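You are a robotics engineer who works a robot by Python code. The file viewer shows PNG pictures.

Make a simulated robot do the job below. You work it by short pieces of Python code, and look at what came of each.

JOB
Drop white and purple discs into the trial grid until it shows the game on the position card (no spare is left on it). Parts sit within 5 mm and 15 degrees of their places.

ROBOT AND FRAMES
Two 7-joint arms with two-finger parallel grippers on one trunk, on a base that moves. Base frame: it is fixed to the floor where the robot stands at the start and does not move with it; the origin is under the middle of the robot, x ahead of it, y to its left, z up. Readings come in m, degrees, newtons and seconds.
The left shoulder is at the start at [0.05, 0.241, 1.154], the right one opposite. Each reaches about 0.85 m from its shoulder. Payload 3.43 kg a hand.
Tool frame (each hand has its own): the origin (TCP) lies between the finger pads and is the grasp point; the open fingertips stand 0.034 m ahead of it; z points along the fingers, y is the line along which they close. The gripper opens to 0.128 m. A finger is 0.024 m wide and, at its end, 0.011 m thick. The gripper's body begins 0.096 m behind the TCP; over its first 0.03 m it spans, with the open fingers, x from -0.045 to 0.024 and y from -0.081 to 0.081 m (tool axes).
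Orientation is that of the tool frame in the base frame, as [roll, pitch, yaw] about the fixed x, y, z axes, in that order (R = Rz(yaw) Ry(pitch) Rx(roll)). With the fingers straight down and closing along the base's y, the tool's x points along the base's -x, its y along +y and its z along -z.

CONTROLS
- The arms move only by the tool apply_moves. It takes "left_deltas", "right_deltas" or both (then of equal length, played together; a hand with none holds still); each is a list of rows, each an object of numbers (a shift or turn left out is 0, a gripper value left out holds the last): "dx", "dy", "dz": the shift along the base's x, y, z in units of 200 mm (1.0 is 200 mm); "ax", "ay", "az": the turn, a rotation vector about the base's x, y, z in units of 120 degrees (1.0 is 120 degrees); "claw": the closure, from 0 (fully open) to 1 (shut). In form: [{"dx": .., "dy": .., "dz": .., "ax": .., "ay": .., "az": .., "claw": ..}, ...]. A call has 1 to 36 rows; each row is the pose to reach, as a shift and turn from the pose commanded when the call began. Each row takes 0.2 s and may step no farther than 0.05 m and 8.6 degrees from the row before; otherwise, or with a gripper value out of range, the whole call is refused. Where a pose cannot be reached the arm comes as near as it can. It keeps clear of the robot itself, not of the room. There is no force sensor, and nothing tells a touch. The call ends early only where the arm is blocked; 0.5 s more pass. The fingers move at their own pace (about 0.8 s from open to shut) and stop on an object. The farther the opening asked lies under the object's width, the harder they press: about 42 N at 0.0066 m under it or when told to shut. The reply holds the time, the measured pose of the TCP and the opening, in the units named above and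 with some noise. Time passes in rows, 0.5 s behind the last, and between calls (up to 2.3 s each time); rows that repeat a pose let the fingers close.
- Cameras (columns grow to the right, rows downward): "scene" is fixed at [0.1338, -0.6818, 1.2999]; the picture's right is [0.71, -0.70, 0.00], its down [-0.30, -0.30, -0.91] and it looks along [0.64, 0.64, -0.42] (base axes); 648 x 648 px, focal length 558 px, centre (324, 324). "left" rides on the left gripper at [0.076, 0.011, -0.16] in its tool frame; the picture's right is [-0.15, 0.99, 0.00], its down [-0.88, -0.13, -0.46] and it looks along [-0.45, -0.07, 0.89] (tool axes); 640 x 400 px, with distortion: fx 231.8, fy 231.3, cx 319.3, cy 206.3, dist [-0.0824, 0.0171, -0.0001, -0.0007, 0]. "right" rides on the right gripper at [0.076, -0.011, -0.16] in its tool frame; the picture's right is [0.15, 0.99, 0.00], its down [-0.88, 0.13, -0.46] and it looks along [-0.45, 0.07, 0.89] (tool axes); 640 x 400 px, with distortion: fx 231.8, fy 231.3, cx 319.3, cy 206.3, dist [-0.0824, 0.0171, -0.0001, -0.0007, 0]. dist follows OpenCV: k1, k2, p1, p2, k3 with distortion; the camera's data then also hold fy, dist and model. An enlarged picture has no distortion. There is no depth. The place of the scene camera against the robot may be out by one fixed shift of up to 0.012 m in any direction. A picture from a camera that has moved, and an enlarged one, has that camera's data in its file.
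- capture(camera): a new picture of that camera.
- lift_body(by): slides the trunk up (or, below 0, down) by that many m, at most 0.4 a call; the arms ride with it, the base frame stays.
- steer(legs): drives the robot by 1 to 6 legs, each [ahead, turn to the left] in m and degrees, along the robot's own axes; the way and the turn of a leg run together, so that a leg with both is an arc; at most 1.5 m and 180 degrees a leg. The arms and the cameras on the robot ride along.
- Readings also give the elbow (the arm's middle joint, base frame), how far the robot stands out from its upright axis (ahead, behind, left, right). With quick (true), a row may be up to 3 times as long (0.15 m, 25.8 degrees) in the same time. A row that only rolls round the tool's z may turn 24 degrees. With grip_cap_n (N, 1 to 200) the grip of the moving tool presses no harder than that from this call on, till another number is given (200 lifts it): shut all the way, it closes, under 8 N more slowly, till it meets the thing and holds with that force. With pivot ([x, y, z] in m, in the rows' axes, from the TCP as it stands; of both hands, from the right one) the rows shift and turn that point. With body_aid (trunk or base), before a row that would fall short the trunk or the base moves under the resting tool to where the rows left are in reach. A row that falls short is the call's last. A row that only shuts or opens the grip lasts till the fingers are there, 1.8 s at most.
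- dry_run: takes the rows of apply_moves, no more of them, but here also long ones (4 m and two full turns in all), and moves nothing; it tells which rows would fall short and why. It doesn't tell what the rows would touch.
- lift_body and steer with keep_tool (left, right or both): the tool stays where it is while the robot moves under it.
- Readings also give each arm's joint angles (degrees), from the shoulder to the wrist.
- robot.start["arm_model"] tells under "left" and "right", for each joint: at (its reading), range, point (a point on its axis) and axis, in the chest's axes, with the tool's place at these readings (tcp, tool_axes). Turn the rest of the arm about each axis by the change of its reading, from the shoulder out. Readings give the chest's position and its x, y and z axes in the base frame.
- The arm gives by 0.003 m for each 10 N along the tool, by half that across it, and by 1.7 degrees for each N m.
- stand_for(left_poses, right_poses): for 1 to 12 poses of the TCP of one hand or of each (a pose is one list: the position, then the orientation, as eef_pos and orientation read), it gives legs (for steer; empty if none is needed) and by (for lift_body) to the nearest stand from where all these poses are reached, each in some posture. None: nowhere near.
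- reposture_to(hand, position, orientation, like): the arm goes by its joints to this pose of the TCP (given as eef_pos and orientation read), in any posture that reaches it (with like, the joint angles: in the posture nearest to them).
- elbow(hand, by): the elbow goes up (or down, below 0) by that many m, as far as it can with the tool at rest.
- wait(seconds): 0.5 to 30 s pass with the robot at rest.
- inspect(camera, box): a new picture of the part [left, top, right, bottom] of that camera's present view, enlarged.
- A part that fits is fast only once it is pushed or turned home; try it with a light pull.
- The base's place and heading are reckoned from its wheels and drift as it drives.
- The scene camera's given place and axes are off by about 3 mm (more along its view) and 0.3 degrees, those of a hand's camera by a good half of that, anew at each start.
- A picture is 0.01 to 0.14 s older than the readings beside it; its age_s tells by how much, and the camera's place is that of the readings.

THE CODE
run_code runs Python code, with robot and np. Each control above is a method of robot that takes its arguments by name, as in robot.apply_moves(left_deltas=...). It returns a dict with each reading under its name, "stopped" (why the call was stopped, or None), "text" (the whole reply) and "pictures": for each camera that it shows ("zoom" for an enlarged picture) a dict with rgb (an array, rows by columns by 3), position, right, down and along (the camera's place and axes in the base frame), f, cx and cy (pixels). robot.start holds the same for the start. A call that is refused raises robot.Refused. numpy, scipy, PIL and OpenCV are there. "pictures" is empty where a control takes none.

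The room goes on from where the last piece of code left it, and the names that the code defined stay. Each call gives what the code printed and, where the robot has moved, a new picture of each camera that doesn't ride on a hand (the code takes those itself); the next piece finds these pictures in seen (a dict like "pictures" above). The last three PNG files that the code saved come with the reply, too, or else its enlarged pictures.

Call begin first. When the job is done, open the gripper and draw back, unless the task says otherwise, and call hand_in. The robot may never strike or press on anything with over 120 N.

Request:
begin()

```text
The code runs in /workdir/runs/start0.
clock: 0.0
left_eef_pos: [0.4194, 0.1355, 1.1081]
left_orientation: [-180.0, -0.1, -179.9]
left_width: 0.1279
left_joint angles: [104.5, 32.4, -73.1, 98.4, -73.1, 112.0, -108.8]
left_elbow: [0.3136, 0.3897, 1.2278]
right_eef_pos: [0.2986, -0.224, 1.141]
right_orientation: [-180.0, 0.1, 180.0]
right_width: 0.128
right_joint angles: [-8.7, 135.8, 42.3, 121.2, 142.2, -86.1, 50.9]
right_elbow: [0.0996, -0.4491, 1.3817]
trunk travel left (down, up): [-0.325, 0.076]
robot x, y, heading: [-0.0002, 0.0002, -0.3]
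stands out: [0.464, 0.28, 0.458, 0.519]
chest position: [-0.0004, 0.0002, 1.1541]
chest axes: [[1.0, 0.0, 0.0], [0.0, 1.0, 0.0], [0.0, 0.0, 1.0]]
at 0 s; pictures: scene
```

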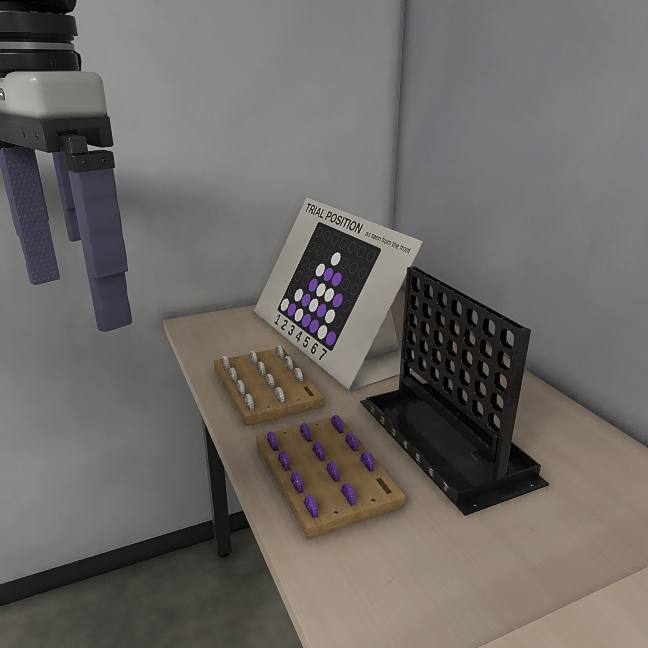

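```python
from PIL import Image
import json
def save(p,name):
    Image.fromarray(p['rgb']).save(name)
r=robot.inspect(camera='scene',box=[245,190,430,400]); save(r['pictures']['zoom'],'card.png')
r=robot.inspect(camera='scene',box=[350,250,570,520]); save(r['pictures']['zoom'],'grid.png')
r=robot.inspect(camera='scene',box=[200,330,420,550]); save(r['pictures']['zoom'],'racks.png')
print(r['text'])
print(robot.start.keys())
print({k:v for k,v in robot.start['pictures']['scene'].items() if k!='rgb'})
print(robot.start['arm_model'])
```

```text
2.95 times; it has an f, cx and cy of its own
dict_keys(['stopped', 'text', 'clock', 'left_eef_pos', 'left_orientation', 'left_width', 'left_joint angles', 'left_elbow', 'right_eef_pos', 'right_orientation', 'right_width', 'right_joint angles', 'right_elbow', 'trunk travel left (down, up)', 'robot x, y, heading', 'stands out', 'chest position', 'chest axes', 'pictures', 'arm_model'])
{'position': array([ 0.1338, -0.6818,  1.2999]), 'right': array([ 0.711 , -0.7032,  0.    ]), 'down': array([-0.2974, -0.3007, -0.9061]), 'along': array([ 0.6372,  0.6443, -0.423 ]), 'f': 557.9, 'cx': 324.0, 'cy': 324.0, 'age_s': 0.125}
{'left': {'at': [104.52, 32.37, -73.1, 98.39, -73.11, 111.99, -108.77], 'range': [[-66.0, 170.0], [-23.0, 147.0], [-147.0, 147.0], [2.0, 144.0], [-164.0, 164.0], [-115.0, 115.0], [-172.0, 172.0]], 'point': [[0.05, 0.1768, 0.0], [0.05, 0.2412, 0.0], [0.126, 0.2909, 0.0197], [0.3119, 0.391, 0.0739], [0.358, 0.315, 0.1152], [0.4191, 0.136, 0.1916], [0.4191, 0.1359, 0.1366]], 'axis': [[0.0, -1.0, 0.0], [-0.2508, 0.0, 0.9681], [-0.8176, -0.5355, -0.2118], [0.3906, -0.2456, -0.8872], [-0.2992, 0.8775, -0.3747], [0.9465, 0.3227, -0.0001], [0.0, 0.0003, 1.0]], 'slides': [False, False, False, False, False, False, False], 'tcp':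 [0.4191, 0.1359, -0.0444], 'tool_axes': [[-1.0, -0.001, 0.0], [-0.001, 1.0, -0.0003], [0.0, -0.0003, -1.0]]}, 'right': {'at': [-8.73, 135.82, 42.35, 121.23, 142.15, -86.12, 50.9], 'range': [[-66.0, 170.0], [-23.0, 147.0], [-147.0, 147.0], [2.0, 144.0], [-164.0, 164.0], [-115.0, 115.0], [-172.0, 172.0]], 'point': [[0.05, -0.1767, 0.0], [0.05, -0.2411, 0.0], [0.0601, -0.306, 0.0659], [0.0998, -0.4475, 0.2268], [0.1704, -0.3801, 0.2361], [0.2987, -0.2221, 0.2225], [0.2988, -0.2221, 0.1675]], 'axis': [[0.0, -1.0, 0.0], [-0.9884, 0.0, 0.1519], [0.1089, -0.697, 0.7088], [-0.5876, 0.53, 0.6114], [0.6292, 0.7744, -0.0666], [0.7762, -0.6305, 0.001], [0.0014, 0.0001, -1.0]], 'slides': [False, False, False, False, False, False, False], 'tcp': [0.2991, -0.2221, -0.0135], 'tool_axes': [[-1.0, -0.0002, -0.0014], [-0.0002, 1.0, 0.0001], [0.0014, 0.0001, -1.0]]}}
at 0 s; pictures: card.png, grid.png, racks.png
```

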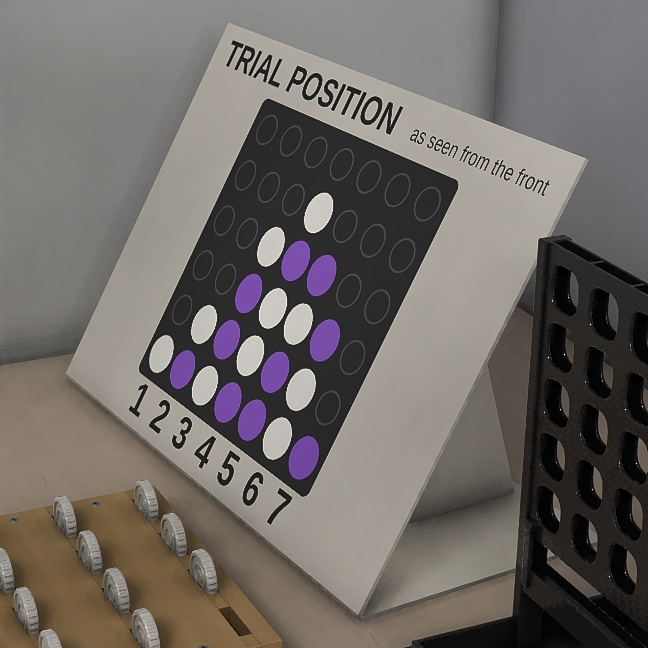

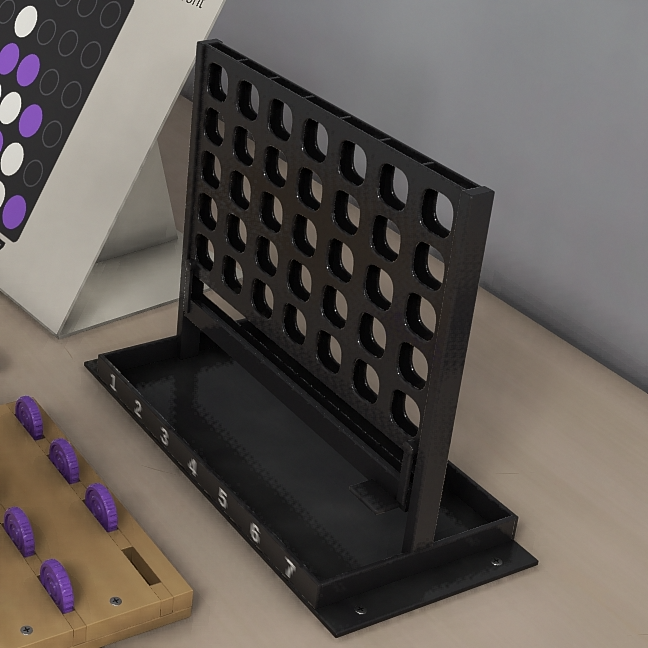

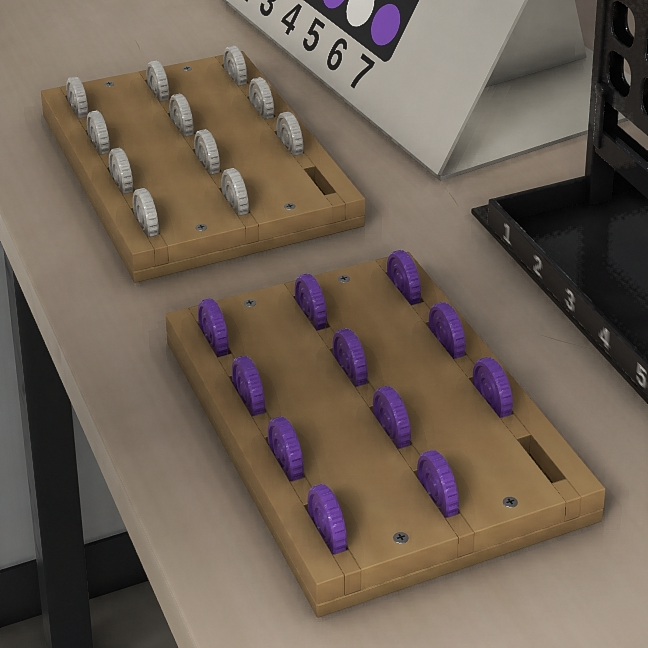

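```python
r=robot.inspect(camera='scene',box=[395,350,515,470]); 
im=r['pictures']['zoom']['rgb'].astype(float)/255
Image.fromarray((im**0.5*255).astype(np.uint8)).save('grid.png')
L=robot.capture(camera='left'); print(L['text']); save(L['pictures']['left'],'l.png')
R=robot.capture(camera='right'); save(R['pictures']['right'],'r.png')
print({k:v for k,v in L['pictures']['left'].items() if k!='rgb'})
```

```text
taken
{'position': array([0.3421, 0.1481, 1.2688]), 'right': array([ 1.454e-01,  9.894e-01, -7.000e-04]), 'down': array([ 0.8807, -0.1291,  0.4558]), 'along': array([ 0.4508, -0.0669, -0.8901]), 'f': 231.8, 'cx': 319.3, 'cy': 206.3, 'fy': 231.3, 'dist': array([-0.0824,  0.0171, -0.0001, -0.0007,  0.    ]), 'model': 'radial', 'age_s': 0.099}
at 0 s; pictures: grid.png, l.png, r.png
```

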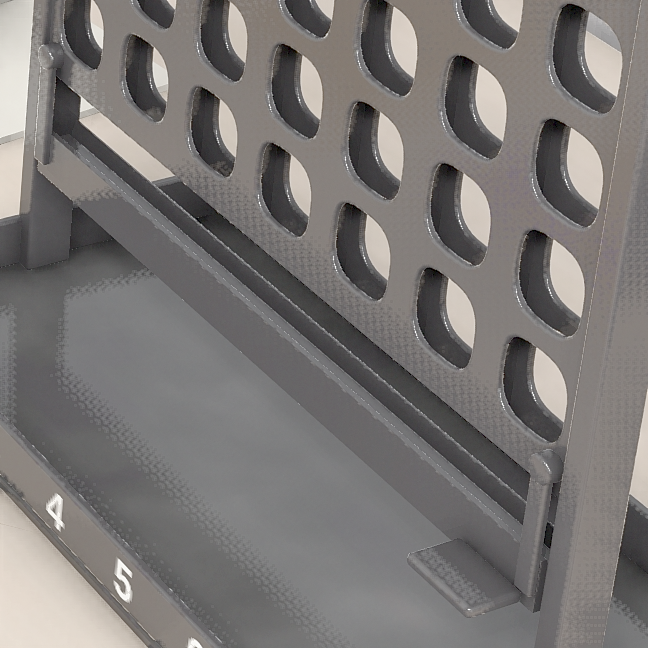

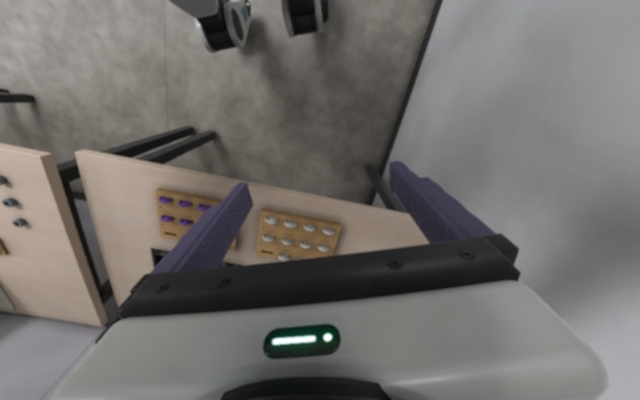

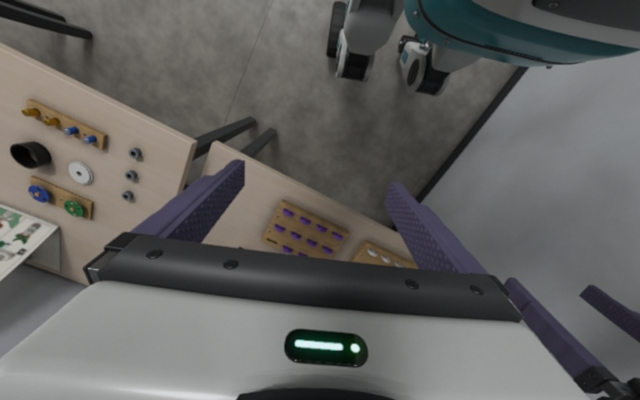

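```python
import cv2
from scipy.spatial.transform import Rotation as Rot
def ray(p,u,v):
    fx=p['f']; fy=p.get('fy',fx)
    if 'dist' in p and p['dist'] is not None and np.any(p['dist']):
        K=np.array([[fx,0,p['cx']],[0,fy,p['cy']],[0,0,1]])
        x,y=cv2.undistortPointsIter(np.array([[[u,v]]],float),K,np.array(p['dist'],float),None,None,(3,100,1e-10))[0,0]
    else:
        x,y=(u-p['cx'])/fx,(v-p['cy'])/fy
    d=np.array(p['along'])+x*np.array(p['right'])+y*np.array(p['down'])
    return np.array(p['position'],float),d/np.linalg.norm(d)
def proj(p,X):
    X=np.atleast_2d(X)-np.array(p['position'])
    z=X@p['along']; x=X@p['right']/z; y=X@p['down']/z
    if 'dist' in p and p['dist'] is not None:
        k1,k2,p1,p2,k3=p['dist']; r2=x*x+y*y; f=1+k1*r2+k2*r2*r2+k3*r2**3
        x,y=x*f+2*p1*x*y+p2*(r2+2*x*x), y*f+p1*(r2+2*y*y)+2*p2*x*y
    return np.stack([p['f']*x+p['cx'],p.get('fy',p['f'])*y+p['cy']],1)
def tri(rays):
    A=np.zeros((3,3));b=np.zeros(3)
    for o,d in rays:
        M=np.eye(3)-np.outer(d,d);A+=M;b+=M@o
    X=np.linalg.solve(A,b)
    return X,[float(np.linalg.norm(np.cross(X-o,d))) for o,d in rays]
def onz(p,u,v,z):
    o,d=ray(p,u,v);return o+d*(z-o[2])/d[2]
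np.set_printoptions(precision=4,suppress=True,linewidth=150)
S=robot.start['pictures']['scene']; Lp=L['pictures']['left']; Rp=R['pictures']['right']
s=220/648
def sz(u,v): return (200+u*s,330+v*s)
print(tri([ray(S,*sz(317,590)),ray(Rp,281,200),ray(Lp,157,189)]))
print(tri([ray(S,*sz(167,312)),ray(Rp,349,231)]))
print(tri([ray(S,*sz(135,262)),ray(Rp,364,242),ray(Lp,261,209)]))
print(tri([ray(S,*sz(42,90)),ray(Lp,341,224)]))
```

```text
(array([ 0.496 , -0.2876,  0.7552]), [0.0029850633646135074, 0.00491978628013206, 0.0033571789548623343])
(array([ 0.556 , -0.1024,  0.7747]), [0.003864035685235938, 0.0038640356852359856])
(array([ 0.5893, -0.0403,  0.7591]), [0.004476496024927954, 0.007993477081299752, 0.004924569284732771])
(array([0.6565, 0.1569, 0.7685]), [0.0027843273937281166, 0.0027843273937280966])
at 0 s; pictures: none, as the robot has not moved
```

```python
zt=0.745
for n,uv in dict(gFL=(360,402),gFR=(466,515),gBR=(549,484),cardFL=(254,312),cardFR=(349,390),tblcorner=(163,319),tbledge=(303,640),
   legR=(498,480),legL=(404,397)).items():
    print(n,onz(S,*uv,zt))
for n,uv in dict(p1=(317,590),p2=(167,312),p3=(412,250),p4=(604,490),w1=(135,262),w2=(42,90),w3=(222,55),w4=(366,200)).items():
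    print(n,onz(S,*sz(*uv),0.762))
# top of the right leg
def vert(p,uv,xy):
    o,d=ray(p,*uv); t=((np.array(xy)-o[:2])@d[:2])/(d[:2]@d[:2]); return o+t*d
print(vert(S,(524,329),onz(S,498,480,zt)[:2]))
print(vert(S,(411,268),onz(S,404,397,zt)[:2]))
```

```text
gFL [ 0.7814 -0.1196  0.745 ]
gFR [ 0.6759 -0.4076  0.745 ]
gBR [ 0.8153 -0.4588  0.745 ]
cardFL [0.8962 0.3345 0.745 ]
cardFR [ 0.7972 -0.0777  0.745 ]
tblcorner [0.7152 0.455  0.745 ]
tbledge [ 0.3958 -0.3852  0.745 ]
legR [ 0.7703 -0.4021  0.745 ]
legL [ 0.8513 -0.1653  0.745 ]
p1 [ 0.4931 -0.2889  0.762 ]
p2 [ 0.5712 -0.087   0.762 ]
p3 [ 0.7079 -0.1395  0.762 ]
p4 [ 0.6301 -0.338   0.762 ]
w1 [ 0.5876 -0.0373  0.762 ]
w2 [0.6667 0.1689 0.762 ]
w3 [0.7867 0.1224 0.762 ]
w4 [ 0.7263 -0.0834  0.762 ]
[ 0.7706 -0.4029  0.9912]
[ 0.8492 -0.1624  0.9945]
at 0 s; pictures: none, as the robot has not moved
```

```python
th=np.radians(-19); U=np.array([np.cos(th),np.sin(th),0]); V=np.array([-np.sin(th),np.cos(th),0]); Z=np.array([0,0,1.])
def uvz(X): return np.array([X@U,X@V,X[2]])
def W(u,v,z): return u*U+v*V+z*Z
for n,uv in dict(wh1=(225,50),wh2=(305,35),leg1=(213,133),leg2=(190,130),leg3=(372,168),wall=(440,0),wall2=(385,165)).items(): print(n,onz(Lp,*uv,0.02),uvz(onz(Lp,*uv,0.02)))
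for n,uv in dict(wh1=(352,80),wh2=(430,92),leg1=(252,120),leg2=(273,133)).items(): print(n,onz(Rp,*uv,0.02),uvz(onz(Rp,*uv,0.02)))
for n,uv in dict(c=(215,141),c2=(196,139),e=(395,232)).items(): print(n,uvz(onz(Rp,*uv,zt)))
for n,uv in dict(c=(76,150),c2=(52,153),e=(400,211)).items(): print(n,uvz(onz(Lp,*uv,zt)))
def Rtool(yaw):  # fingers down
    return Rot.from_euler('xyz',[180,0,yaw],degrees=True)
for yaw in (-19+90,-19-90):
  for hand in ('left','right'):
    vs=(0.17,0.36) if hand=='left' else (-0.09,0.08)
    poses=[list(W(u,v,z))+[180,0,yaw] for u,v,z in [(0.859,-0.105,1.07),(0.859,0.105,1.07),(0.58,vs[0],0.81),(0.58,vs[1],0.81),(0.70,vs[0],0.81),(0.70,vs[1],0.81)]]
    r=robot.stand_for(**{hand+'_poses':poses}); print(yaw,hand,r['text'])
r=robot.inspect(camera='right',box=[300,0,640,200]); save(r['pictures']['zoom'],'r.png')
```

```text
wh1 [ 0.099 -0.261  0.02 ] [ 0.1786 -0.2146  0.02  ]
wh2 [0.1008 0.1176 0.02  ] [0.057 0.144 0.02 ]
leg1 [ 0.4582 -0.4413  0.02  ] [ 0.5769 -0.2681  0.02  ]
leg2 [ 0.4218 -0.5606  0.02  ] [ 0.5814 -0.3927  0.02  ]
leg3 [0.778  0.3822 0.02  ] [0.6112 0.6147 0.02  ]
wall [0.0438 0.727  0.02  ] [-0.1953  0.7016  0.02  ]
wall2 [0.7706 0.4558 0.02  ] [0.5802 0.6818 0.02  ]
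wh1 [ 0.1532 -0.0783  0.02  ] [ 0.1703 -0.0241  0.02  ]
wh2 [0.1395 0.3277 0.02  ] [0.0252 0.3553 0.02  ]
leg1 [ 0.4171 -0.5618  0.02  ] [ 0.5773 -0.3954  0.02  ]
leg2 [ 0.4696 -0.4467  0.02  ] [ 0.5895 -0.2695  0.02  ]
c [ 0.4975 -0.3181  0.745 ]
c2 [ 0.5136 -0.3615  0.745 ]
e [0.512  0.2164 0.745 ]
c [ 0.4969 -0.3084  0.745 ]
c2 [ 0.5154 -0.3741  0.745 ]
e [0.5137 0.5087 0.745 ]
71 left legs: [[0.0, -56.3], [0.2704, 0.0], [0.0, -3.7]]
by: 0.0
71 right legs: [[0.0, 14.0], [0.3092, 0.0], [0.0, -14.0]]
by: 0.0
-109 left legs: [[0.0, -56.3], [0.2704, 0.0], [0.0, -3.7]]
by: 0.0
-109 right legs: [[0.0, 14.0], [0.3092, 0.0], [0.0, -14.0]]
by: 0.0
at 0 s; pictures: scene, r.png
```

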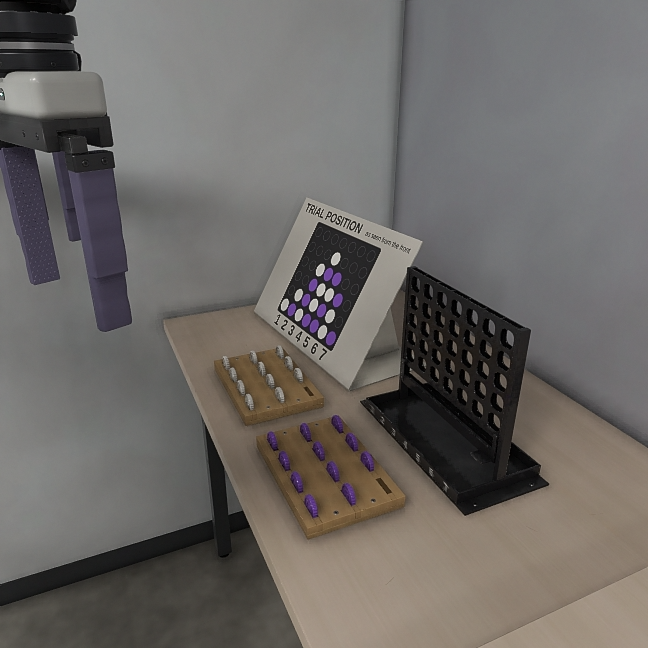

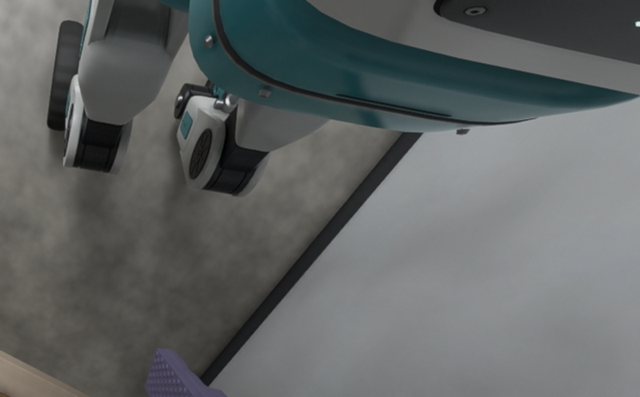

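```python
import time
print(tri([ray(Lp,225,35),ray(Rp,352,65)]),tri([ray(Lp,305,20),ray(Rp,428,80)]))
ST={'last':robot.start}
def pose(hand,r=None):
    r=r or ST['last']
    return np.array(r[hand+'_eef_pos'],float),Rot.from_euler('xyz',r[hand+'_orientation'],degrees=True)
CMD={h:pose(h) for h in ('left','right')}
def rows_to(p0,R0,wps,step=0.045,astep=8.0):
    # wps: list of (p,R,claw or None[,step])
    rows=[];pc,Rc=p0,R0
    for wp in wps:
        p,Rr,claw=wp[:3]; st=wp[3] if len(wp)>3 else step
        p=pc if p is None else np.array(p,float); Rr=Rc if Rr is None else Rr
        rv=(Rr*Rc.inv()).as_rotvec()
        n=max(1,int(np.ceil(np.linalg.norm(p-pc)/st)),int(np.ceil(np.degrees(np.linalg.norm(rv))/astep)))
        for i in range(1,n+1):
            t=i/n; pi=pc+(p-pc)*t; Ri=Rot.from_rotvec(rv*t)*Rc
            d=(pi-p0)/0.2; a=np.degrees((Ri*R0.inv()).as_rotvec())/120
            row=dict(dx=float(d[0]),dy=float(d[1]),dz=float(d[2]),ax=float(a[0]),ay=float(a[1]),az=float(a[2]))
            if claw is not None: row['claw']=float(claw)
            rows.append(row)
        pc,Rc=p,Rr
    return rows,(pc,Rc)
def go(hand,wps,dry=False,quiet=False,**kw):
    rows,end=rows_to(*CMD[hand],wps)
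    if dry:
        r=robot.dry_run(**{hand+'_deltas':rows}); print(r['text']); return r
    r=robot.apply_moves(**{hand+'_deltas':rows},**kw); ST['last']=r
    p,Rr=pose(hand)
    err=p-end[0]; ae=np.degrees((Rr*end[1].inv()).magnitude())
    if r['stopped'] or np.linalg.norm(err)>0.006:
        print('!!',r['stopped'],r['text']); CMD[hand]=(p,Rr)
    else: CMD[hand]=end
    if not quiet: print(hand,'uvz',uvz(p),'err',uvz(err)*1000,'ang %.2f'%ae,'w',r[hand+'_width'],'J',r[hand+'_joint angles'])
    return r
def cap(cam,name=None,gamma=None):
    p=robot.capture(camera=cam)['pictures'][cam]
    if name: sv(p,name,gamma)
    return p
def sv(p,name,gamma=None):
    im=p['rgb']
    if gamma: im=((im/255.)**gamma*255).astype(np.uint8)
    Image.fromarray(im).save(name)
def zoom(cam,box,name=None,gamma=None):
    p=robot.inspect(camera=cam,box=[int(round(b)) for b in box])['pictures']['zoom']
    if name: sv(p,name,gamma)
    return p
p,Rr=CMD['right']; R0r=Rr
go('right',[(p+np.array([0.0,0,0.0]),Rot.from_euler('y',40,degrees=True)*Rr,None)],dry=True)
p,Rr=CMD['left']; R0l=Rr
go('left',[(p+np.array([-0.08,0,0.0]),Rot.from_euler('y',35,degrees=True)*Rr,None)],dry=True)
```

```text
(array([ 0.1261, -0.1311,  0.3773]), [0.0007126833010623028, 0.0007126833010623491]) (array([0.1328, 0.135 , 0.4109]), [0.004039080693983722, 0.004039080693983734])
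every row is in reach
every row is in reach
at 0 s; pictures: scene
```

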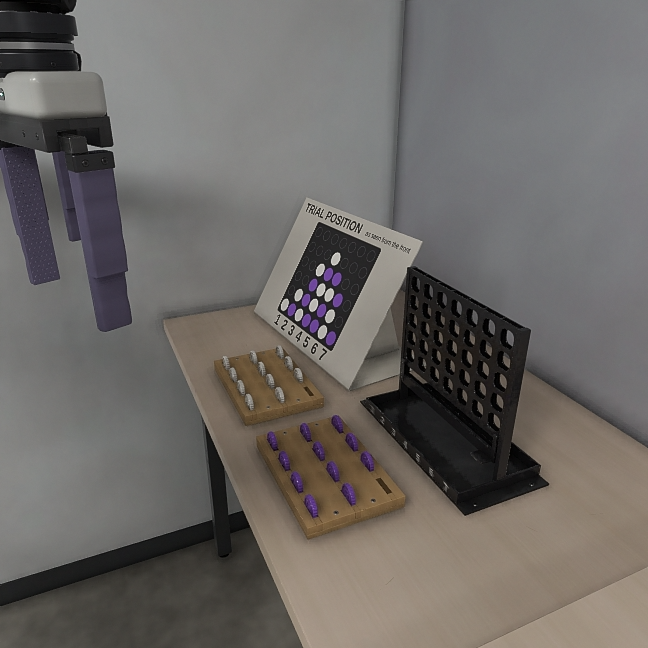

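```python
p,Rr=CMD['right']; P0r=p.copy()
go('right',[(p+np.array([0.0,-0.05,0.0]),Rot.from_euler('y',35,degrees=True)*Rr,None)])
p,Rr=CMD['left']; P0l=p.copy()
go('left',[(p+np.array([-0.08,0.03,0.0]),Rot.from_euler('y',35,degrees=True)*Rr,None)])
A=cap('left','l.png');B=cap('right','r.png'); print(ST['last']['text'])
```

```text
right uvz [ 0.3715 -0.1595  1.1414] err [-0.0544  2.308   0.4   ] ang 0.35 w 0.128 J [-28.8, 139.2, 38.6, 99.2, 152.1, -110.9, 37.8]
left uvz [0.2663 0.2677 1.108 ] err [-0.7658  0.6882 -0.1   ] ang 0.44 w 0.1279 J [111.8, 35.3, -93.5, 91.2, -39.8, 115.5, -113.6]
clock: 3.0
left_eef_pos: [0.3389, 0.1664, 1.108]
left_orientation: [-179.6, -34.9, 179.8]
left_width: 0.1279
left_joint angles: [111.8, 35.3, -93.5, 91.2, -39.8, 115.5, -113.6]
left_elbow: [0.2947, 0.4011, 1.2504]
right_eef_pos: [0.2997, -0.273, 1.1404]
right_orientation: [179.6, -34.7, 180.0]
right_width: 0.128
right_joint angles: [-29.3, 138.8, 39.5, 99.3, 151.7, -111.1, 38.5]
right_elbow: [0.182, -0.4356, 1.3584]
left joints allow a turn about the tool's z of: [50.0, -320.0]
trunk travel left (down, up): [-0.325, 0.076]
robot x, y, heading: [-0.0002, 0.0002, -0.3]
stands out: [0.531, 0.28, 0.467, 0.511]
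chest position: [-0.0003, 0.0003, 1.1543]
chest axes: [[1.0, 0.0, -0.0001], [0.0, 1.0, -0.0001], [0.0001, 0.0001, 1.0]]
at 3 s; pictures: scene, l.png, r.png
```

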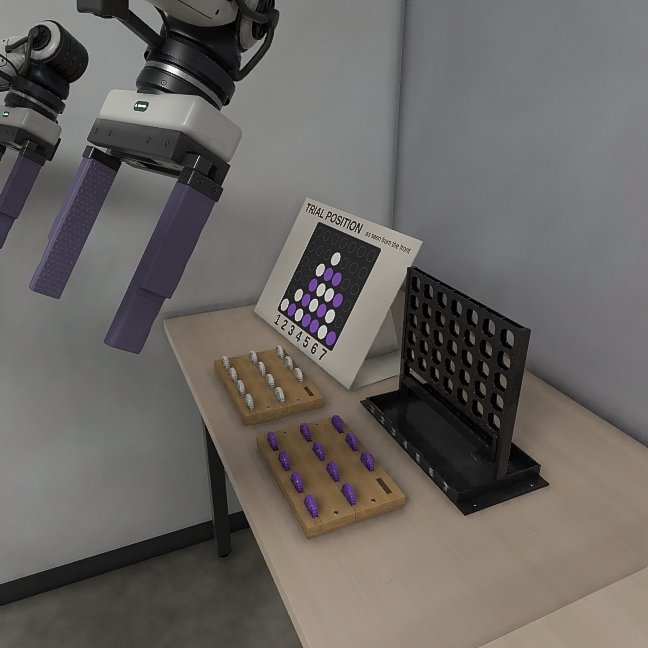

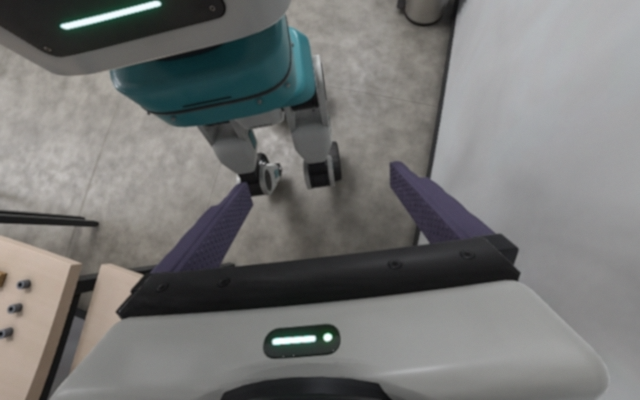

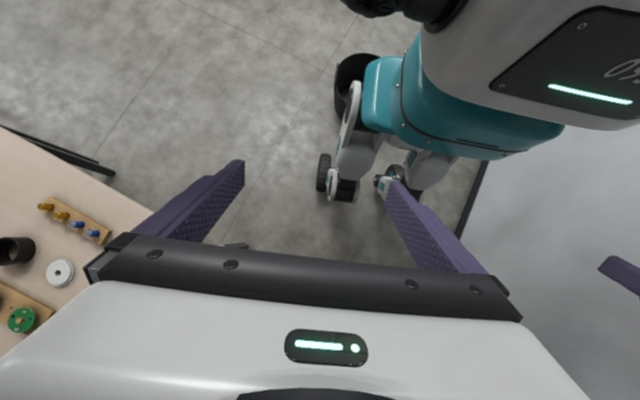

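```python
for n,a,b in [('led1',(62,25),(549,86)),('led2',(160,5),(632,101)),('screw',(47,49),(501,86)),('slot1',(184,106),(442,143)),('slot2',(231,98),(495,152)),('bolt',(259,100),(516,153))]:
    print(n,tri([ray(A,*a),ray(B,*b)]))
go('right',[(P0r,R0r,None)]);go('left',[(P0l,R0l,None)])
```

```text
led1 (array([ 0.1468, -0.0484,  1.1353]), [0.0006492023689533183, 0.000649202368953411])
led2 (array([0.1478, 0.0496, 1.1359]), [0.002110395708997621, 0.0021103957089973237])
screw (array([ 0.1457, -0.0902,  1.1187]), [4.522294627048781e-05, 4.5222946270342955e-05])
slot1 (array([ 0.1289, -0.0508,  0.9546]), [0.007517294312462148, 0.007517294312462177])
slot2 (array([0.1401, 0.04  , 0.9717]), [0.0038436827272578782, 0.003843682727257806])
bolt (array([0.1408, 0.0827, 0.9681]), [0.0038317500152897283, 0.003831750015289788])
right uvz [ 0.3557 -0.111   1.1404] err [ 0.471   3.5466 -0.6   ] ang 0.37 w 0.128 J [-10.5, 134.5, 44.8, 121.3, 140.8, -87.1, 52.6]
left uvz [0.3519 0.2644 1.1099] err [-0.5348 -0.2899  1.8   ] ang 0.32 w 0.1279 J [125.4, 33.4, -100.4, 98.1, -59.5, 95.3, -116.4]
at 6 s; pictures: scene
```

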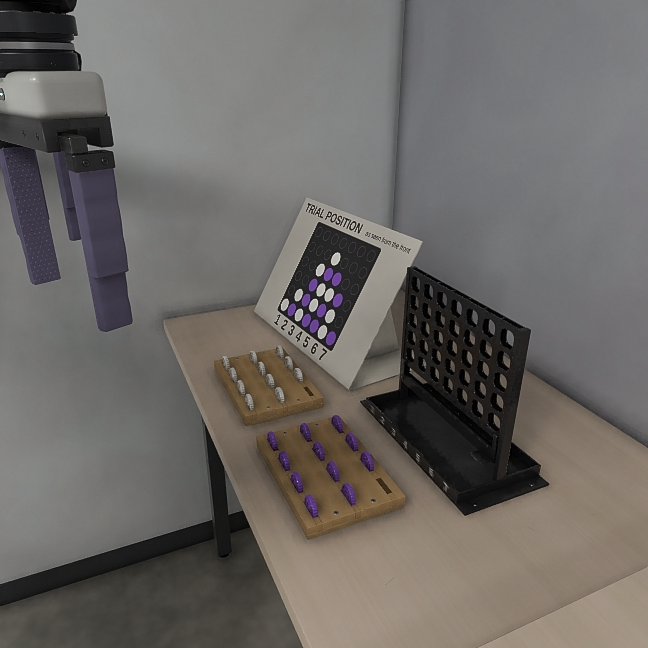

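```python
for uv in [(0,42),(100,88),(196,139)]: print(uvz(onz(Rp,*uv,zt)))
print(uvz(onz(B,0,125,zt)),uvz(onz(B,112,172,0.0)))
try:
    r=robot.reposture_to(hand='right',position=[0.10,-0.36,0.52],orientation=[180,0,180],like=[-35,12,0,75,0,-40,0]); ST['last']=r
    print(r['text']); CMD['right']=pose('right')
except robot.Refused as e: print(e)
```

```text
[ 0.5025 -0.7926  0.745 ]
[ 0.4996 -0.5959  0.745 ]
[ 0.5136 -0.3615  0.745 ]
[ 0.4875 -0.9655  0.745 ] [ 0.5508 -1.2859  0.    ]
it found no way there; nothing moved
at 6 s; pictures: scene
```

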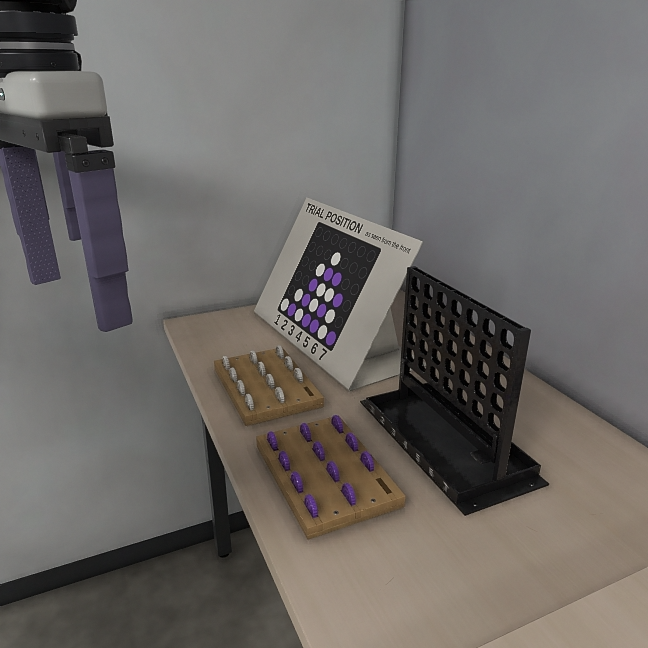

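```python
AM=robot.start['arm_model']
def fk(hand,q,full=False):
    m=AM[hand]; T=np.eye(4); pts=[]
    for i in range(7):
        a=np.array(m['axis'][i]); a=a/np.linalg.norm(a); pt=np.array(m['point'][i])
        pts.append(T[:3,:3]@pt+T[:3,3])
        Rm=Rot.from_rotvec(a*np.radians(q[i]-m['at'][i])).as_matrix()
        Ti=np.eye(4);Ti[:3,:3]=Rm;Ti[:3,3]=pt-Rm@pt; T=T@Ti
    p=T[:3,:3]@np.array(m['tcp'])+T[:3,3]; Rm=T[:3,:3]@np.array(m['tool_axes']).T
    return (p,Rot.from_matrix(Rm),pts) if full else (p,Rot.from_matrix(Rm))
for q in ([0,10,0,5,0,0,0],[-35,12,0,75,0,-40,0],[-35,12,0,75,0,40,0],[-35,12,0,75,180,40,0],[-35,12,0,75,90,40,0]):
    p,Rr,pts=fk('right',q,True); print(q,p+[0,0,1.154],Rr.as_euler('xyz',degrees=True),pts[3]+[0,0,1.154],pts[5]+[0,0,1.154])
p,Rr=CMD['right']
go('right',[((0.25,-0.36,1.0),None,None),((0.15,-0.38,0.6),None,None)],dry=True)
```

```text
[0, 10, 0, 5, 0, 0, 0] [ 0.0967 -0.3878  0.3211] [-169.9683    4.9062 -179.1365] [ 0.07   -0.2949  0.8487] [ 0.0762 -0.3469  0.5526]
[-35, 12, 0, 75, 0, -40, 0] [ 0.0735 -0.3658  0.4206] [-170.1997   -0.6062 -173.1558] [-0.1075 -0.3055  0.8941] [ 0.0711 -0.3255  0.6531]
[-35, 12, 0, 75, 0, 40, 0] [ 0.3023 -0.3048  0.6104] [-136.8524   75.5932 -130.8155] [-0.1075 -0.3055  0.8941] [ 0.0711 -0.3255  0.6531]
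[-35, 12, 0, 75, 180, 40, 0] [ 0.0735 -0.3658  0.4206] [170.1972   0.5931   6.8421] [-0.1075 -0.3055  0.8941] [ 0.0712 -0.3257  0.6532]
[-35, 12, 0, 75, 90, 40, 0] [ 0.206  -0.4837  0.5413] [127.1599  38.303   65.6288] [-0.1075 -0.3055  0.8941] [ 0.0712 -0.3256  0.6532]
right hand would fall short: row 7, 8, 9, 10, 11 (row 7: joint 4, 6 at its end (1 is at the shoulder); short by 0.032 m and 0.0 degrees; another posture of the arm reaches the last pose; with body_aid the robot looks for a place from which the rows are in reach)
at 6 s; pictures: scene
```

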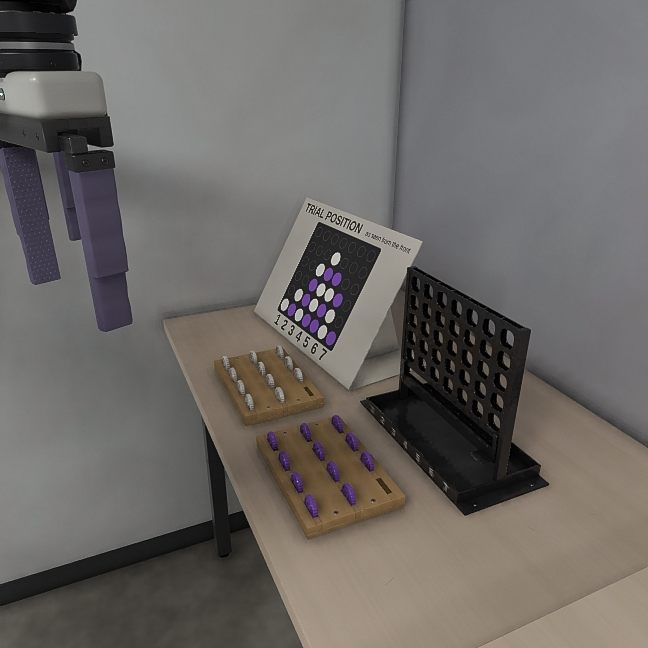

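```python
q0=np.array(ST['last']['right_joint angles']); 
for q1 in (np.array([-35,12,0,75,0,-40,0.]),np.array([-35,12,0,75,90,0,-90.])):
  for t in np.linspace(0,1,9):
    q=q0+(q1-q0)*t; p,Rr,pts=fk('right',q,True); o=np.array([0,0,1.154])
    print(np.round(q),'tcp',p+o,'u',round(float((p+o)@U),3),'elb',pts[3]+o,'wr',pts[5]+o)
  print()
```

```text
[-10. 134.  45. 121. 141. -87.  52.] tcp [ 0.299  -0.2221  1.1406] u 0.355 elb [ 0.1053 -0.4527  1.3746] wr [ 0.2982 -0.2221  1.3766]
[-14. 119.  39. 116. 123. -81.  46.] tcp [ 0.3902 -0.289   1.1268] u 0.463 elb [ 0.103  -0.5058  1.3077] wr [ 0.337  -0.3228  1.3542]
[-17. 104.  34. 110. 106. -75.  39.] tcp [ 0.4533 -0.3844  1.0779] u 0.554 elb [ 0.0902 -0.5395  1.2304] wr [ 0.3598 -0.4213  1.2914]
[-20.  88.  28. 104.  88. -70.  33.] tcp [ 0.4733 -0.4852  0.9866] u 0.605 elb [ 0.0671 -0.5513  1.1492] wr [ 0.3604 -0.502   1.1932]
[-23.  73.  22.  98.  70. -64.  26.] tcp [ 0.4443 -0.5633  0.8614] u 0.603 elb [ 0.0352 -0.5401  1.0709] wr [ 0.3357 -0.5513  1.0705]
[-26.  58.  17.  92.  53. -58.  20.] tcp [ 0.3722 -0.5961  0.722 ] u 0.546 elb [-0.0024 -0.5068  1.0017] wr [ 0.2869 -0.5593  0.9389]
[-29.  43.  11.  87.  35. -52.  13.] tcp [ 0.2728 -0.5725  0.5911] u 0.444 elb [-0.0418 -0.4538  0.947 ] wr [ 0.2199 -0.522   0.8155]
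[-32.  27.   6.  81.  18. -46.   7.] tcp [ 0.1668 -0.493   0.487 ] u 0.318 elb [-0.0784 -0.385   0.9104] wr [ 0.1441 -0.4414  0.7161]
[-35.  12.   0.  75.   0. -40.   0.] tcp [ 0.0735 -0.3658  0.4206] u 0.189 elb [-0.1075 -0.3055  0.8941] wr [ 0.0711 -0.3255  0.6531]

[-10. 134.  45. 121. 141. -87.  52.] tcp [ 0.299  -0.2221  1.1406] u 0.355 elb [ 0.1053 -0.4527  1.3746] wr [ 0.2982 -0.2221  1.3766]
[-14. 119.  39. 116. 135. -76.  35.] tcp [ 0.3751 -0.2424  1.1357] u 0.434 elb [ 0.103  -0.5058  1.3077] wr [ 0.337  -0.3228  1.3542]
[-17. 104.  34. 110. 128. -65.  17.] tcp [ 0.4445 -0.295   1.111 ] u 0.516 elb [ 0.0902 -0.5395  1.2304] wr [ 0.3598 -0.4213  1.2914]
[-20.  88.  28. 104. 122. -55.  -1.] tcp [ 0.4924 -0.3682  1.0505] u 0.585 elb [ 0.0671 -0.5513  1.1492] wr [ 0.3604 -0.502   1.1932]
[-23.  73.  22.  98. 116. -44. -19.] tcp [ 0.5056 -0.4399  0.9505] u 0.621 elb [ 0.0352 -0.5401  1.0709] wr [ 0.3357 -0.5513  1.0706]
[-26.  58.  17.  92. 109. -33. -37.] tcp [ 0.4777 -0.4859  0.821 ] u 0.61 elb [-0.0024 -0.5068  1.0017] wr [ 0.2869 -0.5593  0.939 ]
[-29.  43.  11.  87. 103. -22. -54.] tcp [ 0.412  -0.4874  0.6829] u 0.548 elb [-0.0418 -0.4538  0.947 ] wr [ 0.2199 -0.522   0.8156]
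[-32.  27.   6.  81.  96. -11. -72.] tcp [ 0.3212 -0.4368  0.5603] u 0.446 elb [-0.0784 -0.385   0.9104] wr [ 0.1441 -0.4414  0.7162]
[-35.  12.   0.  75.  90.   0. -90.] tcp [ 0.2236 -0.3383  0.4735] u 0.322 elb [-0.1075 -0.3055  0.8941] wr [ 0.0712 -0.3256  0.6532]
at 6 s; pictures: none, as the robot has not moved
```

```python
go('right',[((0.30,-0.38,1.05),None,None),((0.27,-0.42,0.85),None,None),((0.12,-0.40,0.52),None,None)],dry=True)
go('right',[((0.33,-0.28,1.0),None,None),((0.30,-0.30,0.7),None,None),((0.12,-0.38,0.5),None,None)],dry=True)
```

```text
every row is in reach
right hand would fall short: row 11, 12, 13, 14, 15, 16, 17, 18 (row 11: joint 1, 2 at its end (1 is at the shoulder); short by 0.026 m and 0.0 degrees; another posture of the arm reaches the last pose; with body_aid the robot looks for a place from which the rows are in reach)
at 6 s; pictures: scene
```

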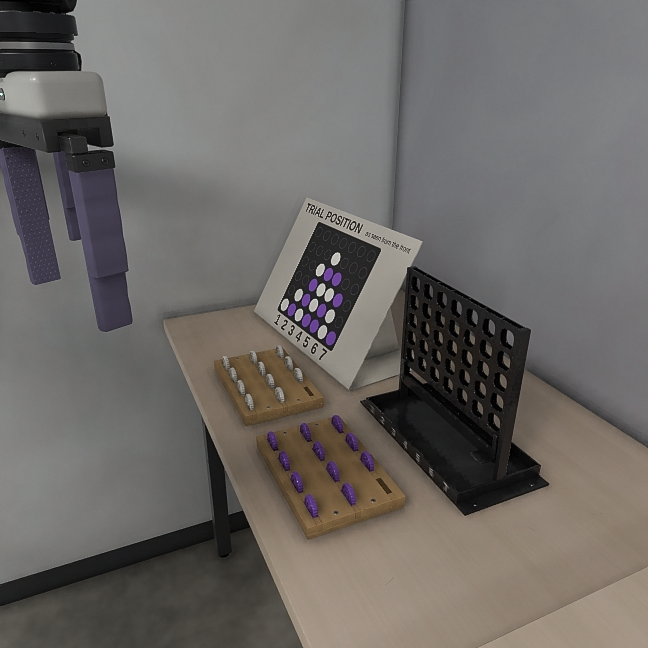

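```python
r=go('right',[((0.29,-0.38,1.05),None,0.9),((0.245,-0.42,0.86),None,None)]); print(r['text'])
go('right',[((0.10,-0.40,0.50),None,None)],dry=True)
```

```text
right uvz [ 0.3674 -0.3151  0.86  ] err [-0.9705  2.2041  0.    ] ang 0.36 w 0.0129 J [-44.3, 61.9, 42.4, 134.9, 72.3, -100.0, 23.7]
clock: 8.5
left_eef_pos: [0.4184, 0.1357, 1.1099]
left_orientation: [-179.8, -0.2, 180.0]
left_width: 0.1279
left_joint angles: [125.6, 33.3, -100.9, 98.3, -59.4, 95.1, -116.5]
left_elbow: [0.2697, 0.3939, 1.3121]
right_eef_pos: [0.2448, -0.4176, 0.86]
right_orientation: [179.8, 0.1, -179.7]
right_width: 0.0129
right_joint angles: [-44.3, 61.9, 42.4, 134.9, 72.3, -100.0, 23.7]
right_elbow: [-0.0343, -0.521, 1.0484]
right joints allow a turn about the tool's z of: [150.0, -200.0]
trunk travel left (down, up): [-0.325, 0.076]
robot x, y, heading: [-0.0002, 0.0002, -0.3]
stands out: [0.466, 0.28, 0.46, 0.59]
chest position: [0.0002, -0.0006, 1.1547]
chest axes: [[1.0, 0.0, 0.0], [0.0, 1.0, -0.0001], [0.0, 0.0001, 1.0]]
every row is in reach
at 9 s; pictures: scene
```

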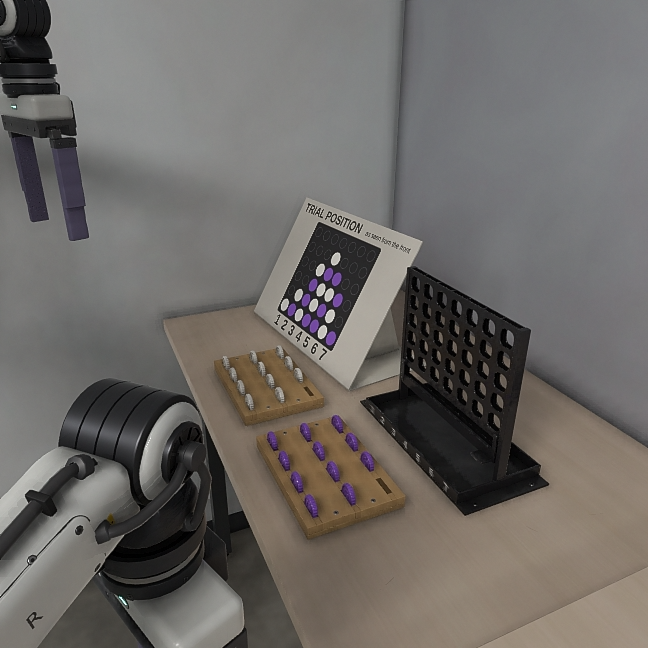

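```python
r=go('right',[((0.10,-0.40,0.50),None,None)]); print(r['text'])
```

```text
right uvz [ 0.2244 -0.3421  0.4999] err [-0.3831  3.5698 -0.1   ] ang 0.36 w 0.0129 J [-42.4, 32.2, -2.6, 92.4, 29.3, -48.3, 4.3]
clock: 10.8
left_eef_pos: [0.4185, 0.1357, 1.1101]
left_orientation: [-179.8, -0.2, 180.0]
left_width: 0.1279
left_joint angles: [125.6, 33.3, -100.8, 98.2, -59.4, 95.1, -116.5]
left_elbow: [0.2697, 0.3939, 1.3121]
right_eef_pos: [0.1008, -0.3965, 0.4999]
right_orientation: [179.8, 0.1, -179.7]
right_width: 0.0129
right_joint angles: [-42.4, 32.2, -2.6, 92.4, 29.3, -48.3, 4.3]
right_elbow: [-0.1128, -0.4064, 0.9487]
right joints allow a turn about the tool's z of: [110.0, -300.0]
trunk travel left (down, up): [-0.325, 0.076]
robot x, y, heading: [-0.0002, 0.0002, -0.3]
stands out: [0.466, 0.28, 0.46, 0.467]
chest position: [0.0002, -0.0006, 1.1544]
chest axes: [[1.0, 0.0, 0.0], [0.0, 1.0, 0.0], [0.0, 0.0, 1.0]]
at 11 s; pictures: scene
```

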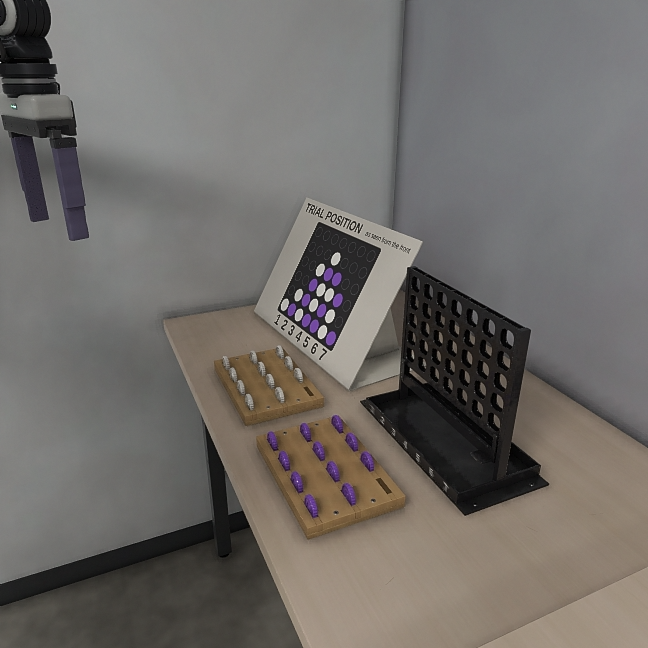

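```python
print('bins',onz(B,355,75,0.3),onz(A,425,15,0.0))
r=go('left',[((0.40,0.18,1.13),Rtool(225),None),((0.40,0.20,1.14),Rtool(270),None)])
T=W(0.20,-0.15,0); a=np.degrees(np.arctan2(T[1],T[0])); d=np.hypot(T[0],T[1]); print(T,a,d)
r=robot.steer(legs=[[0,float(a+0.3)],[float(d),0],[0,float(-19-a)]]); ST['last']=r; print(r['text'])
for h in CMD: CMD[h]=pose(h)
A=cap('left','l.png')
```

```text
bins [-0.4949 -0.1099  0.3   ] [-0.9664  0.9214  0.    ]
left uvz [0.313  0.32   1.1414] err [-0.1333  0.6944  1.4   ] ang 0.17 w 0.1279 J [141.4, 40.9, -114.7, 101.2, -51.5, 94.8, -36.4]
[ 0.1403 -0.2069  0.    ] -55.86989764584402 0.25
clock: 19.7
left_eef_pos: [0.5885, -0.1396, 1.1422]
left_orientation: [-180.0, -0.1, -108.1]
left_width: 0.1279
left_joint angles: [141.3, 41.0, -114.6, 101.3, -51.7, 94.9, -36.5]
left_elbow: [0.4794, 0.1406, 1.3387]
right_eef_pos: [0.1172, -0.6136, 0.4985]
right_orientation: [179.8, 0.0, 162.2]
right_width: 0.0129
right_joint angles: [-42.8, 32.4, -2.4, 93.0, 29.4, -48.5, 4.5]
right_elbow: [-0.0868, -0.5549, 0.9493]
trunk travel left (down, up): [-0.324, 0.077]
robot x, y, heading: [0.1434, -0.2065, -18.1]
stands out: [0.481, 0.28, 0.502, 0.468]
chest position: [0.1462, -0.2047, 1.1532]
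chest axes: [[0.9506, -0.3103, 0.0], [0.3103, 0.9506, 0.0], [0.0, 0.0, 1.0]]
at 20 s; pictures: scene, l.png
```

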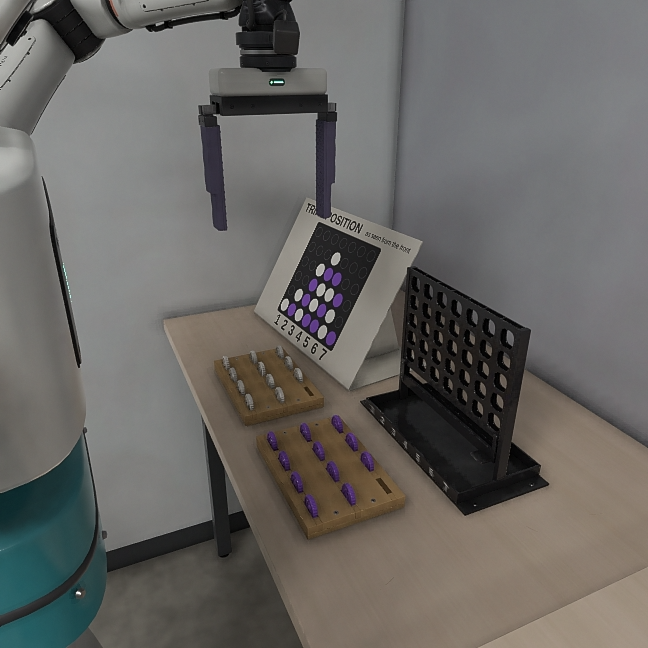

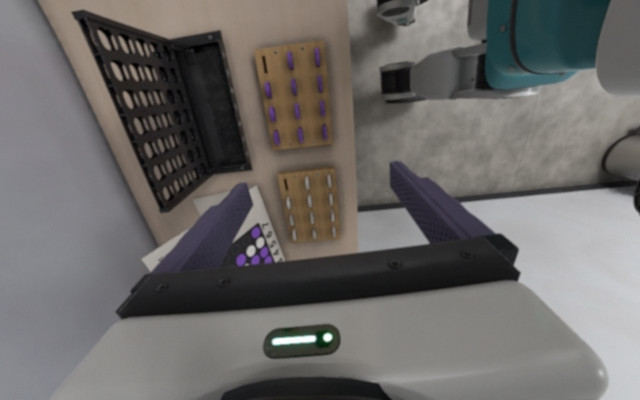

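```python
print(uvz(onz(A,348,100,zt)),uvz(onz(A,356,240,zt)))
r=robot.steer(legs=[[0.085,0]]); ST['last']=r
r=robot.lift_body(by=0.04); ST['last']=r; print(r['text'])
for h in CMD: CMD[h]=pose(h)
RT=Rtool(-109)
go('left',[(W(0.859,0.105,1.12),RT,None),(W(0.859,-0.105,1.12),RT,None),(W(0.859,-0.105,1.05),RT,None)],dry=True)
go('left',[(W(0.58,-0.09,1.1),RT,None),(W(0.58,-0.09,0.80),RT,None),(W(0.58,0.37,0.80),RT,None),(W(0.70,0.37,0.80),RT,None)],dry=True)
```

```text
[0.5308 0.0117 0.745 ] [0.5375 0.3894 0.745 ]
clock: 22.2
left_eef_pos: [0.6717, -0.1648, 1.1805]
left_orientation: [-180.0, -0.1, -108.1]
left_width: 0.1279
left_joint angles: [141.4, 40.9, -114.5, 101.1, -51.5, 95.1, -36.6]
left_elbow: [0.5643, 0.1115, 1.3781]
right_eef_pos: [0.2009, -0.6421, 0.5394]
right_orientation: [179.8, -0.1, 162.2]
right_width: 0.0129
right_joint angles: [-43.2, 32.4, -2.0, 93.6, 29.4, -48.8, 4.5]
right_elbow: [-0.0074, -0.5823, 0.984]
trunk travel left (down, up): [-0.364, 0.037]
robot x, y, heading: [0.231, -0.2346, -18.3]
stands out: [0.481, 0.28, 0.501, 0.468]
chest position: [0.2299, -0.2325, 1.1909]
chest axes: [[0.9507, -0.3102, 0.0], [0.3102, 0.9507, 0.0], [0.0, 0.0, 1.0]]
every row is in reach
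every row is in reach
at 22 s; pictures: scene
```

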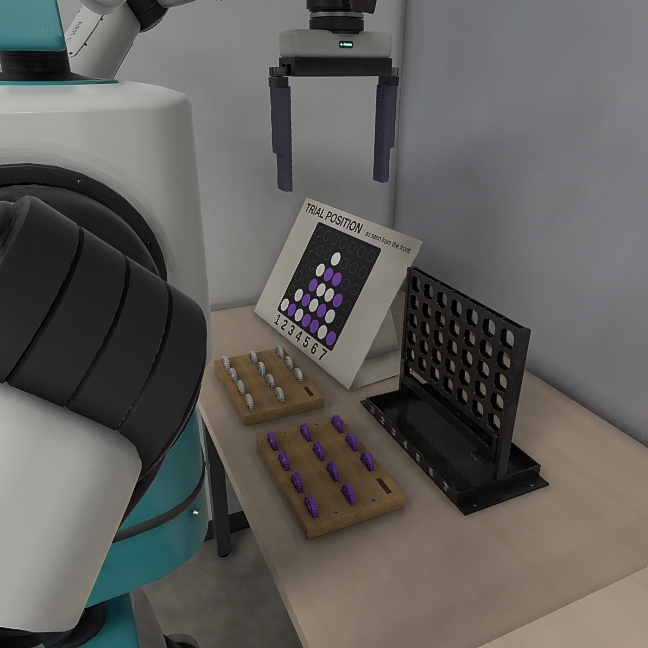

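```python
r=go('left',[(W(0.66,0.06,1.06),RT,None)])
A=cap('left','l.png')
Z1=zoom('left',[20,0,260,240],'z1.png',0.55)
Z2=zoom('left',[230,0,440,240],'z2.png')
print({k:v for k,v in Z1.items() if k!='rgb'},Z1['rgb'].shape)
```

```text
left uvz [0.66   0.0598 1.0618] err [-0.0214 -0.1725  1.8   ] ang 0.44 w 0.1279 J [133.6, 46.7, -119.9, 120.2, -63.3, 80.1, -27.8]
{'position': array([ 0.6069, -0.227 ,  1.2208]), 'right': array([-0.8856,  0.4644, -0.0033]), 'down': array([0.4112, 0.7873, 0.4594]), 'along': array([ 0.216 ,  0.4055, -0.8883]), 'f': 347.1, 'cx': 557.2, 'cy': 340.7, 'age_s': 0.111} (397, 640, 3)
at 23 s; pictures: scene, l.png, z1.png, z2.png
```

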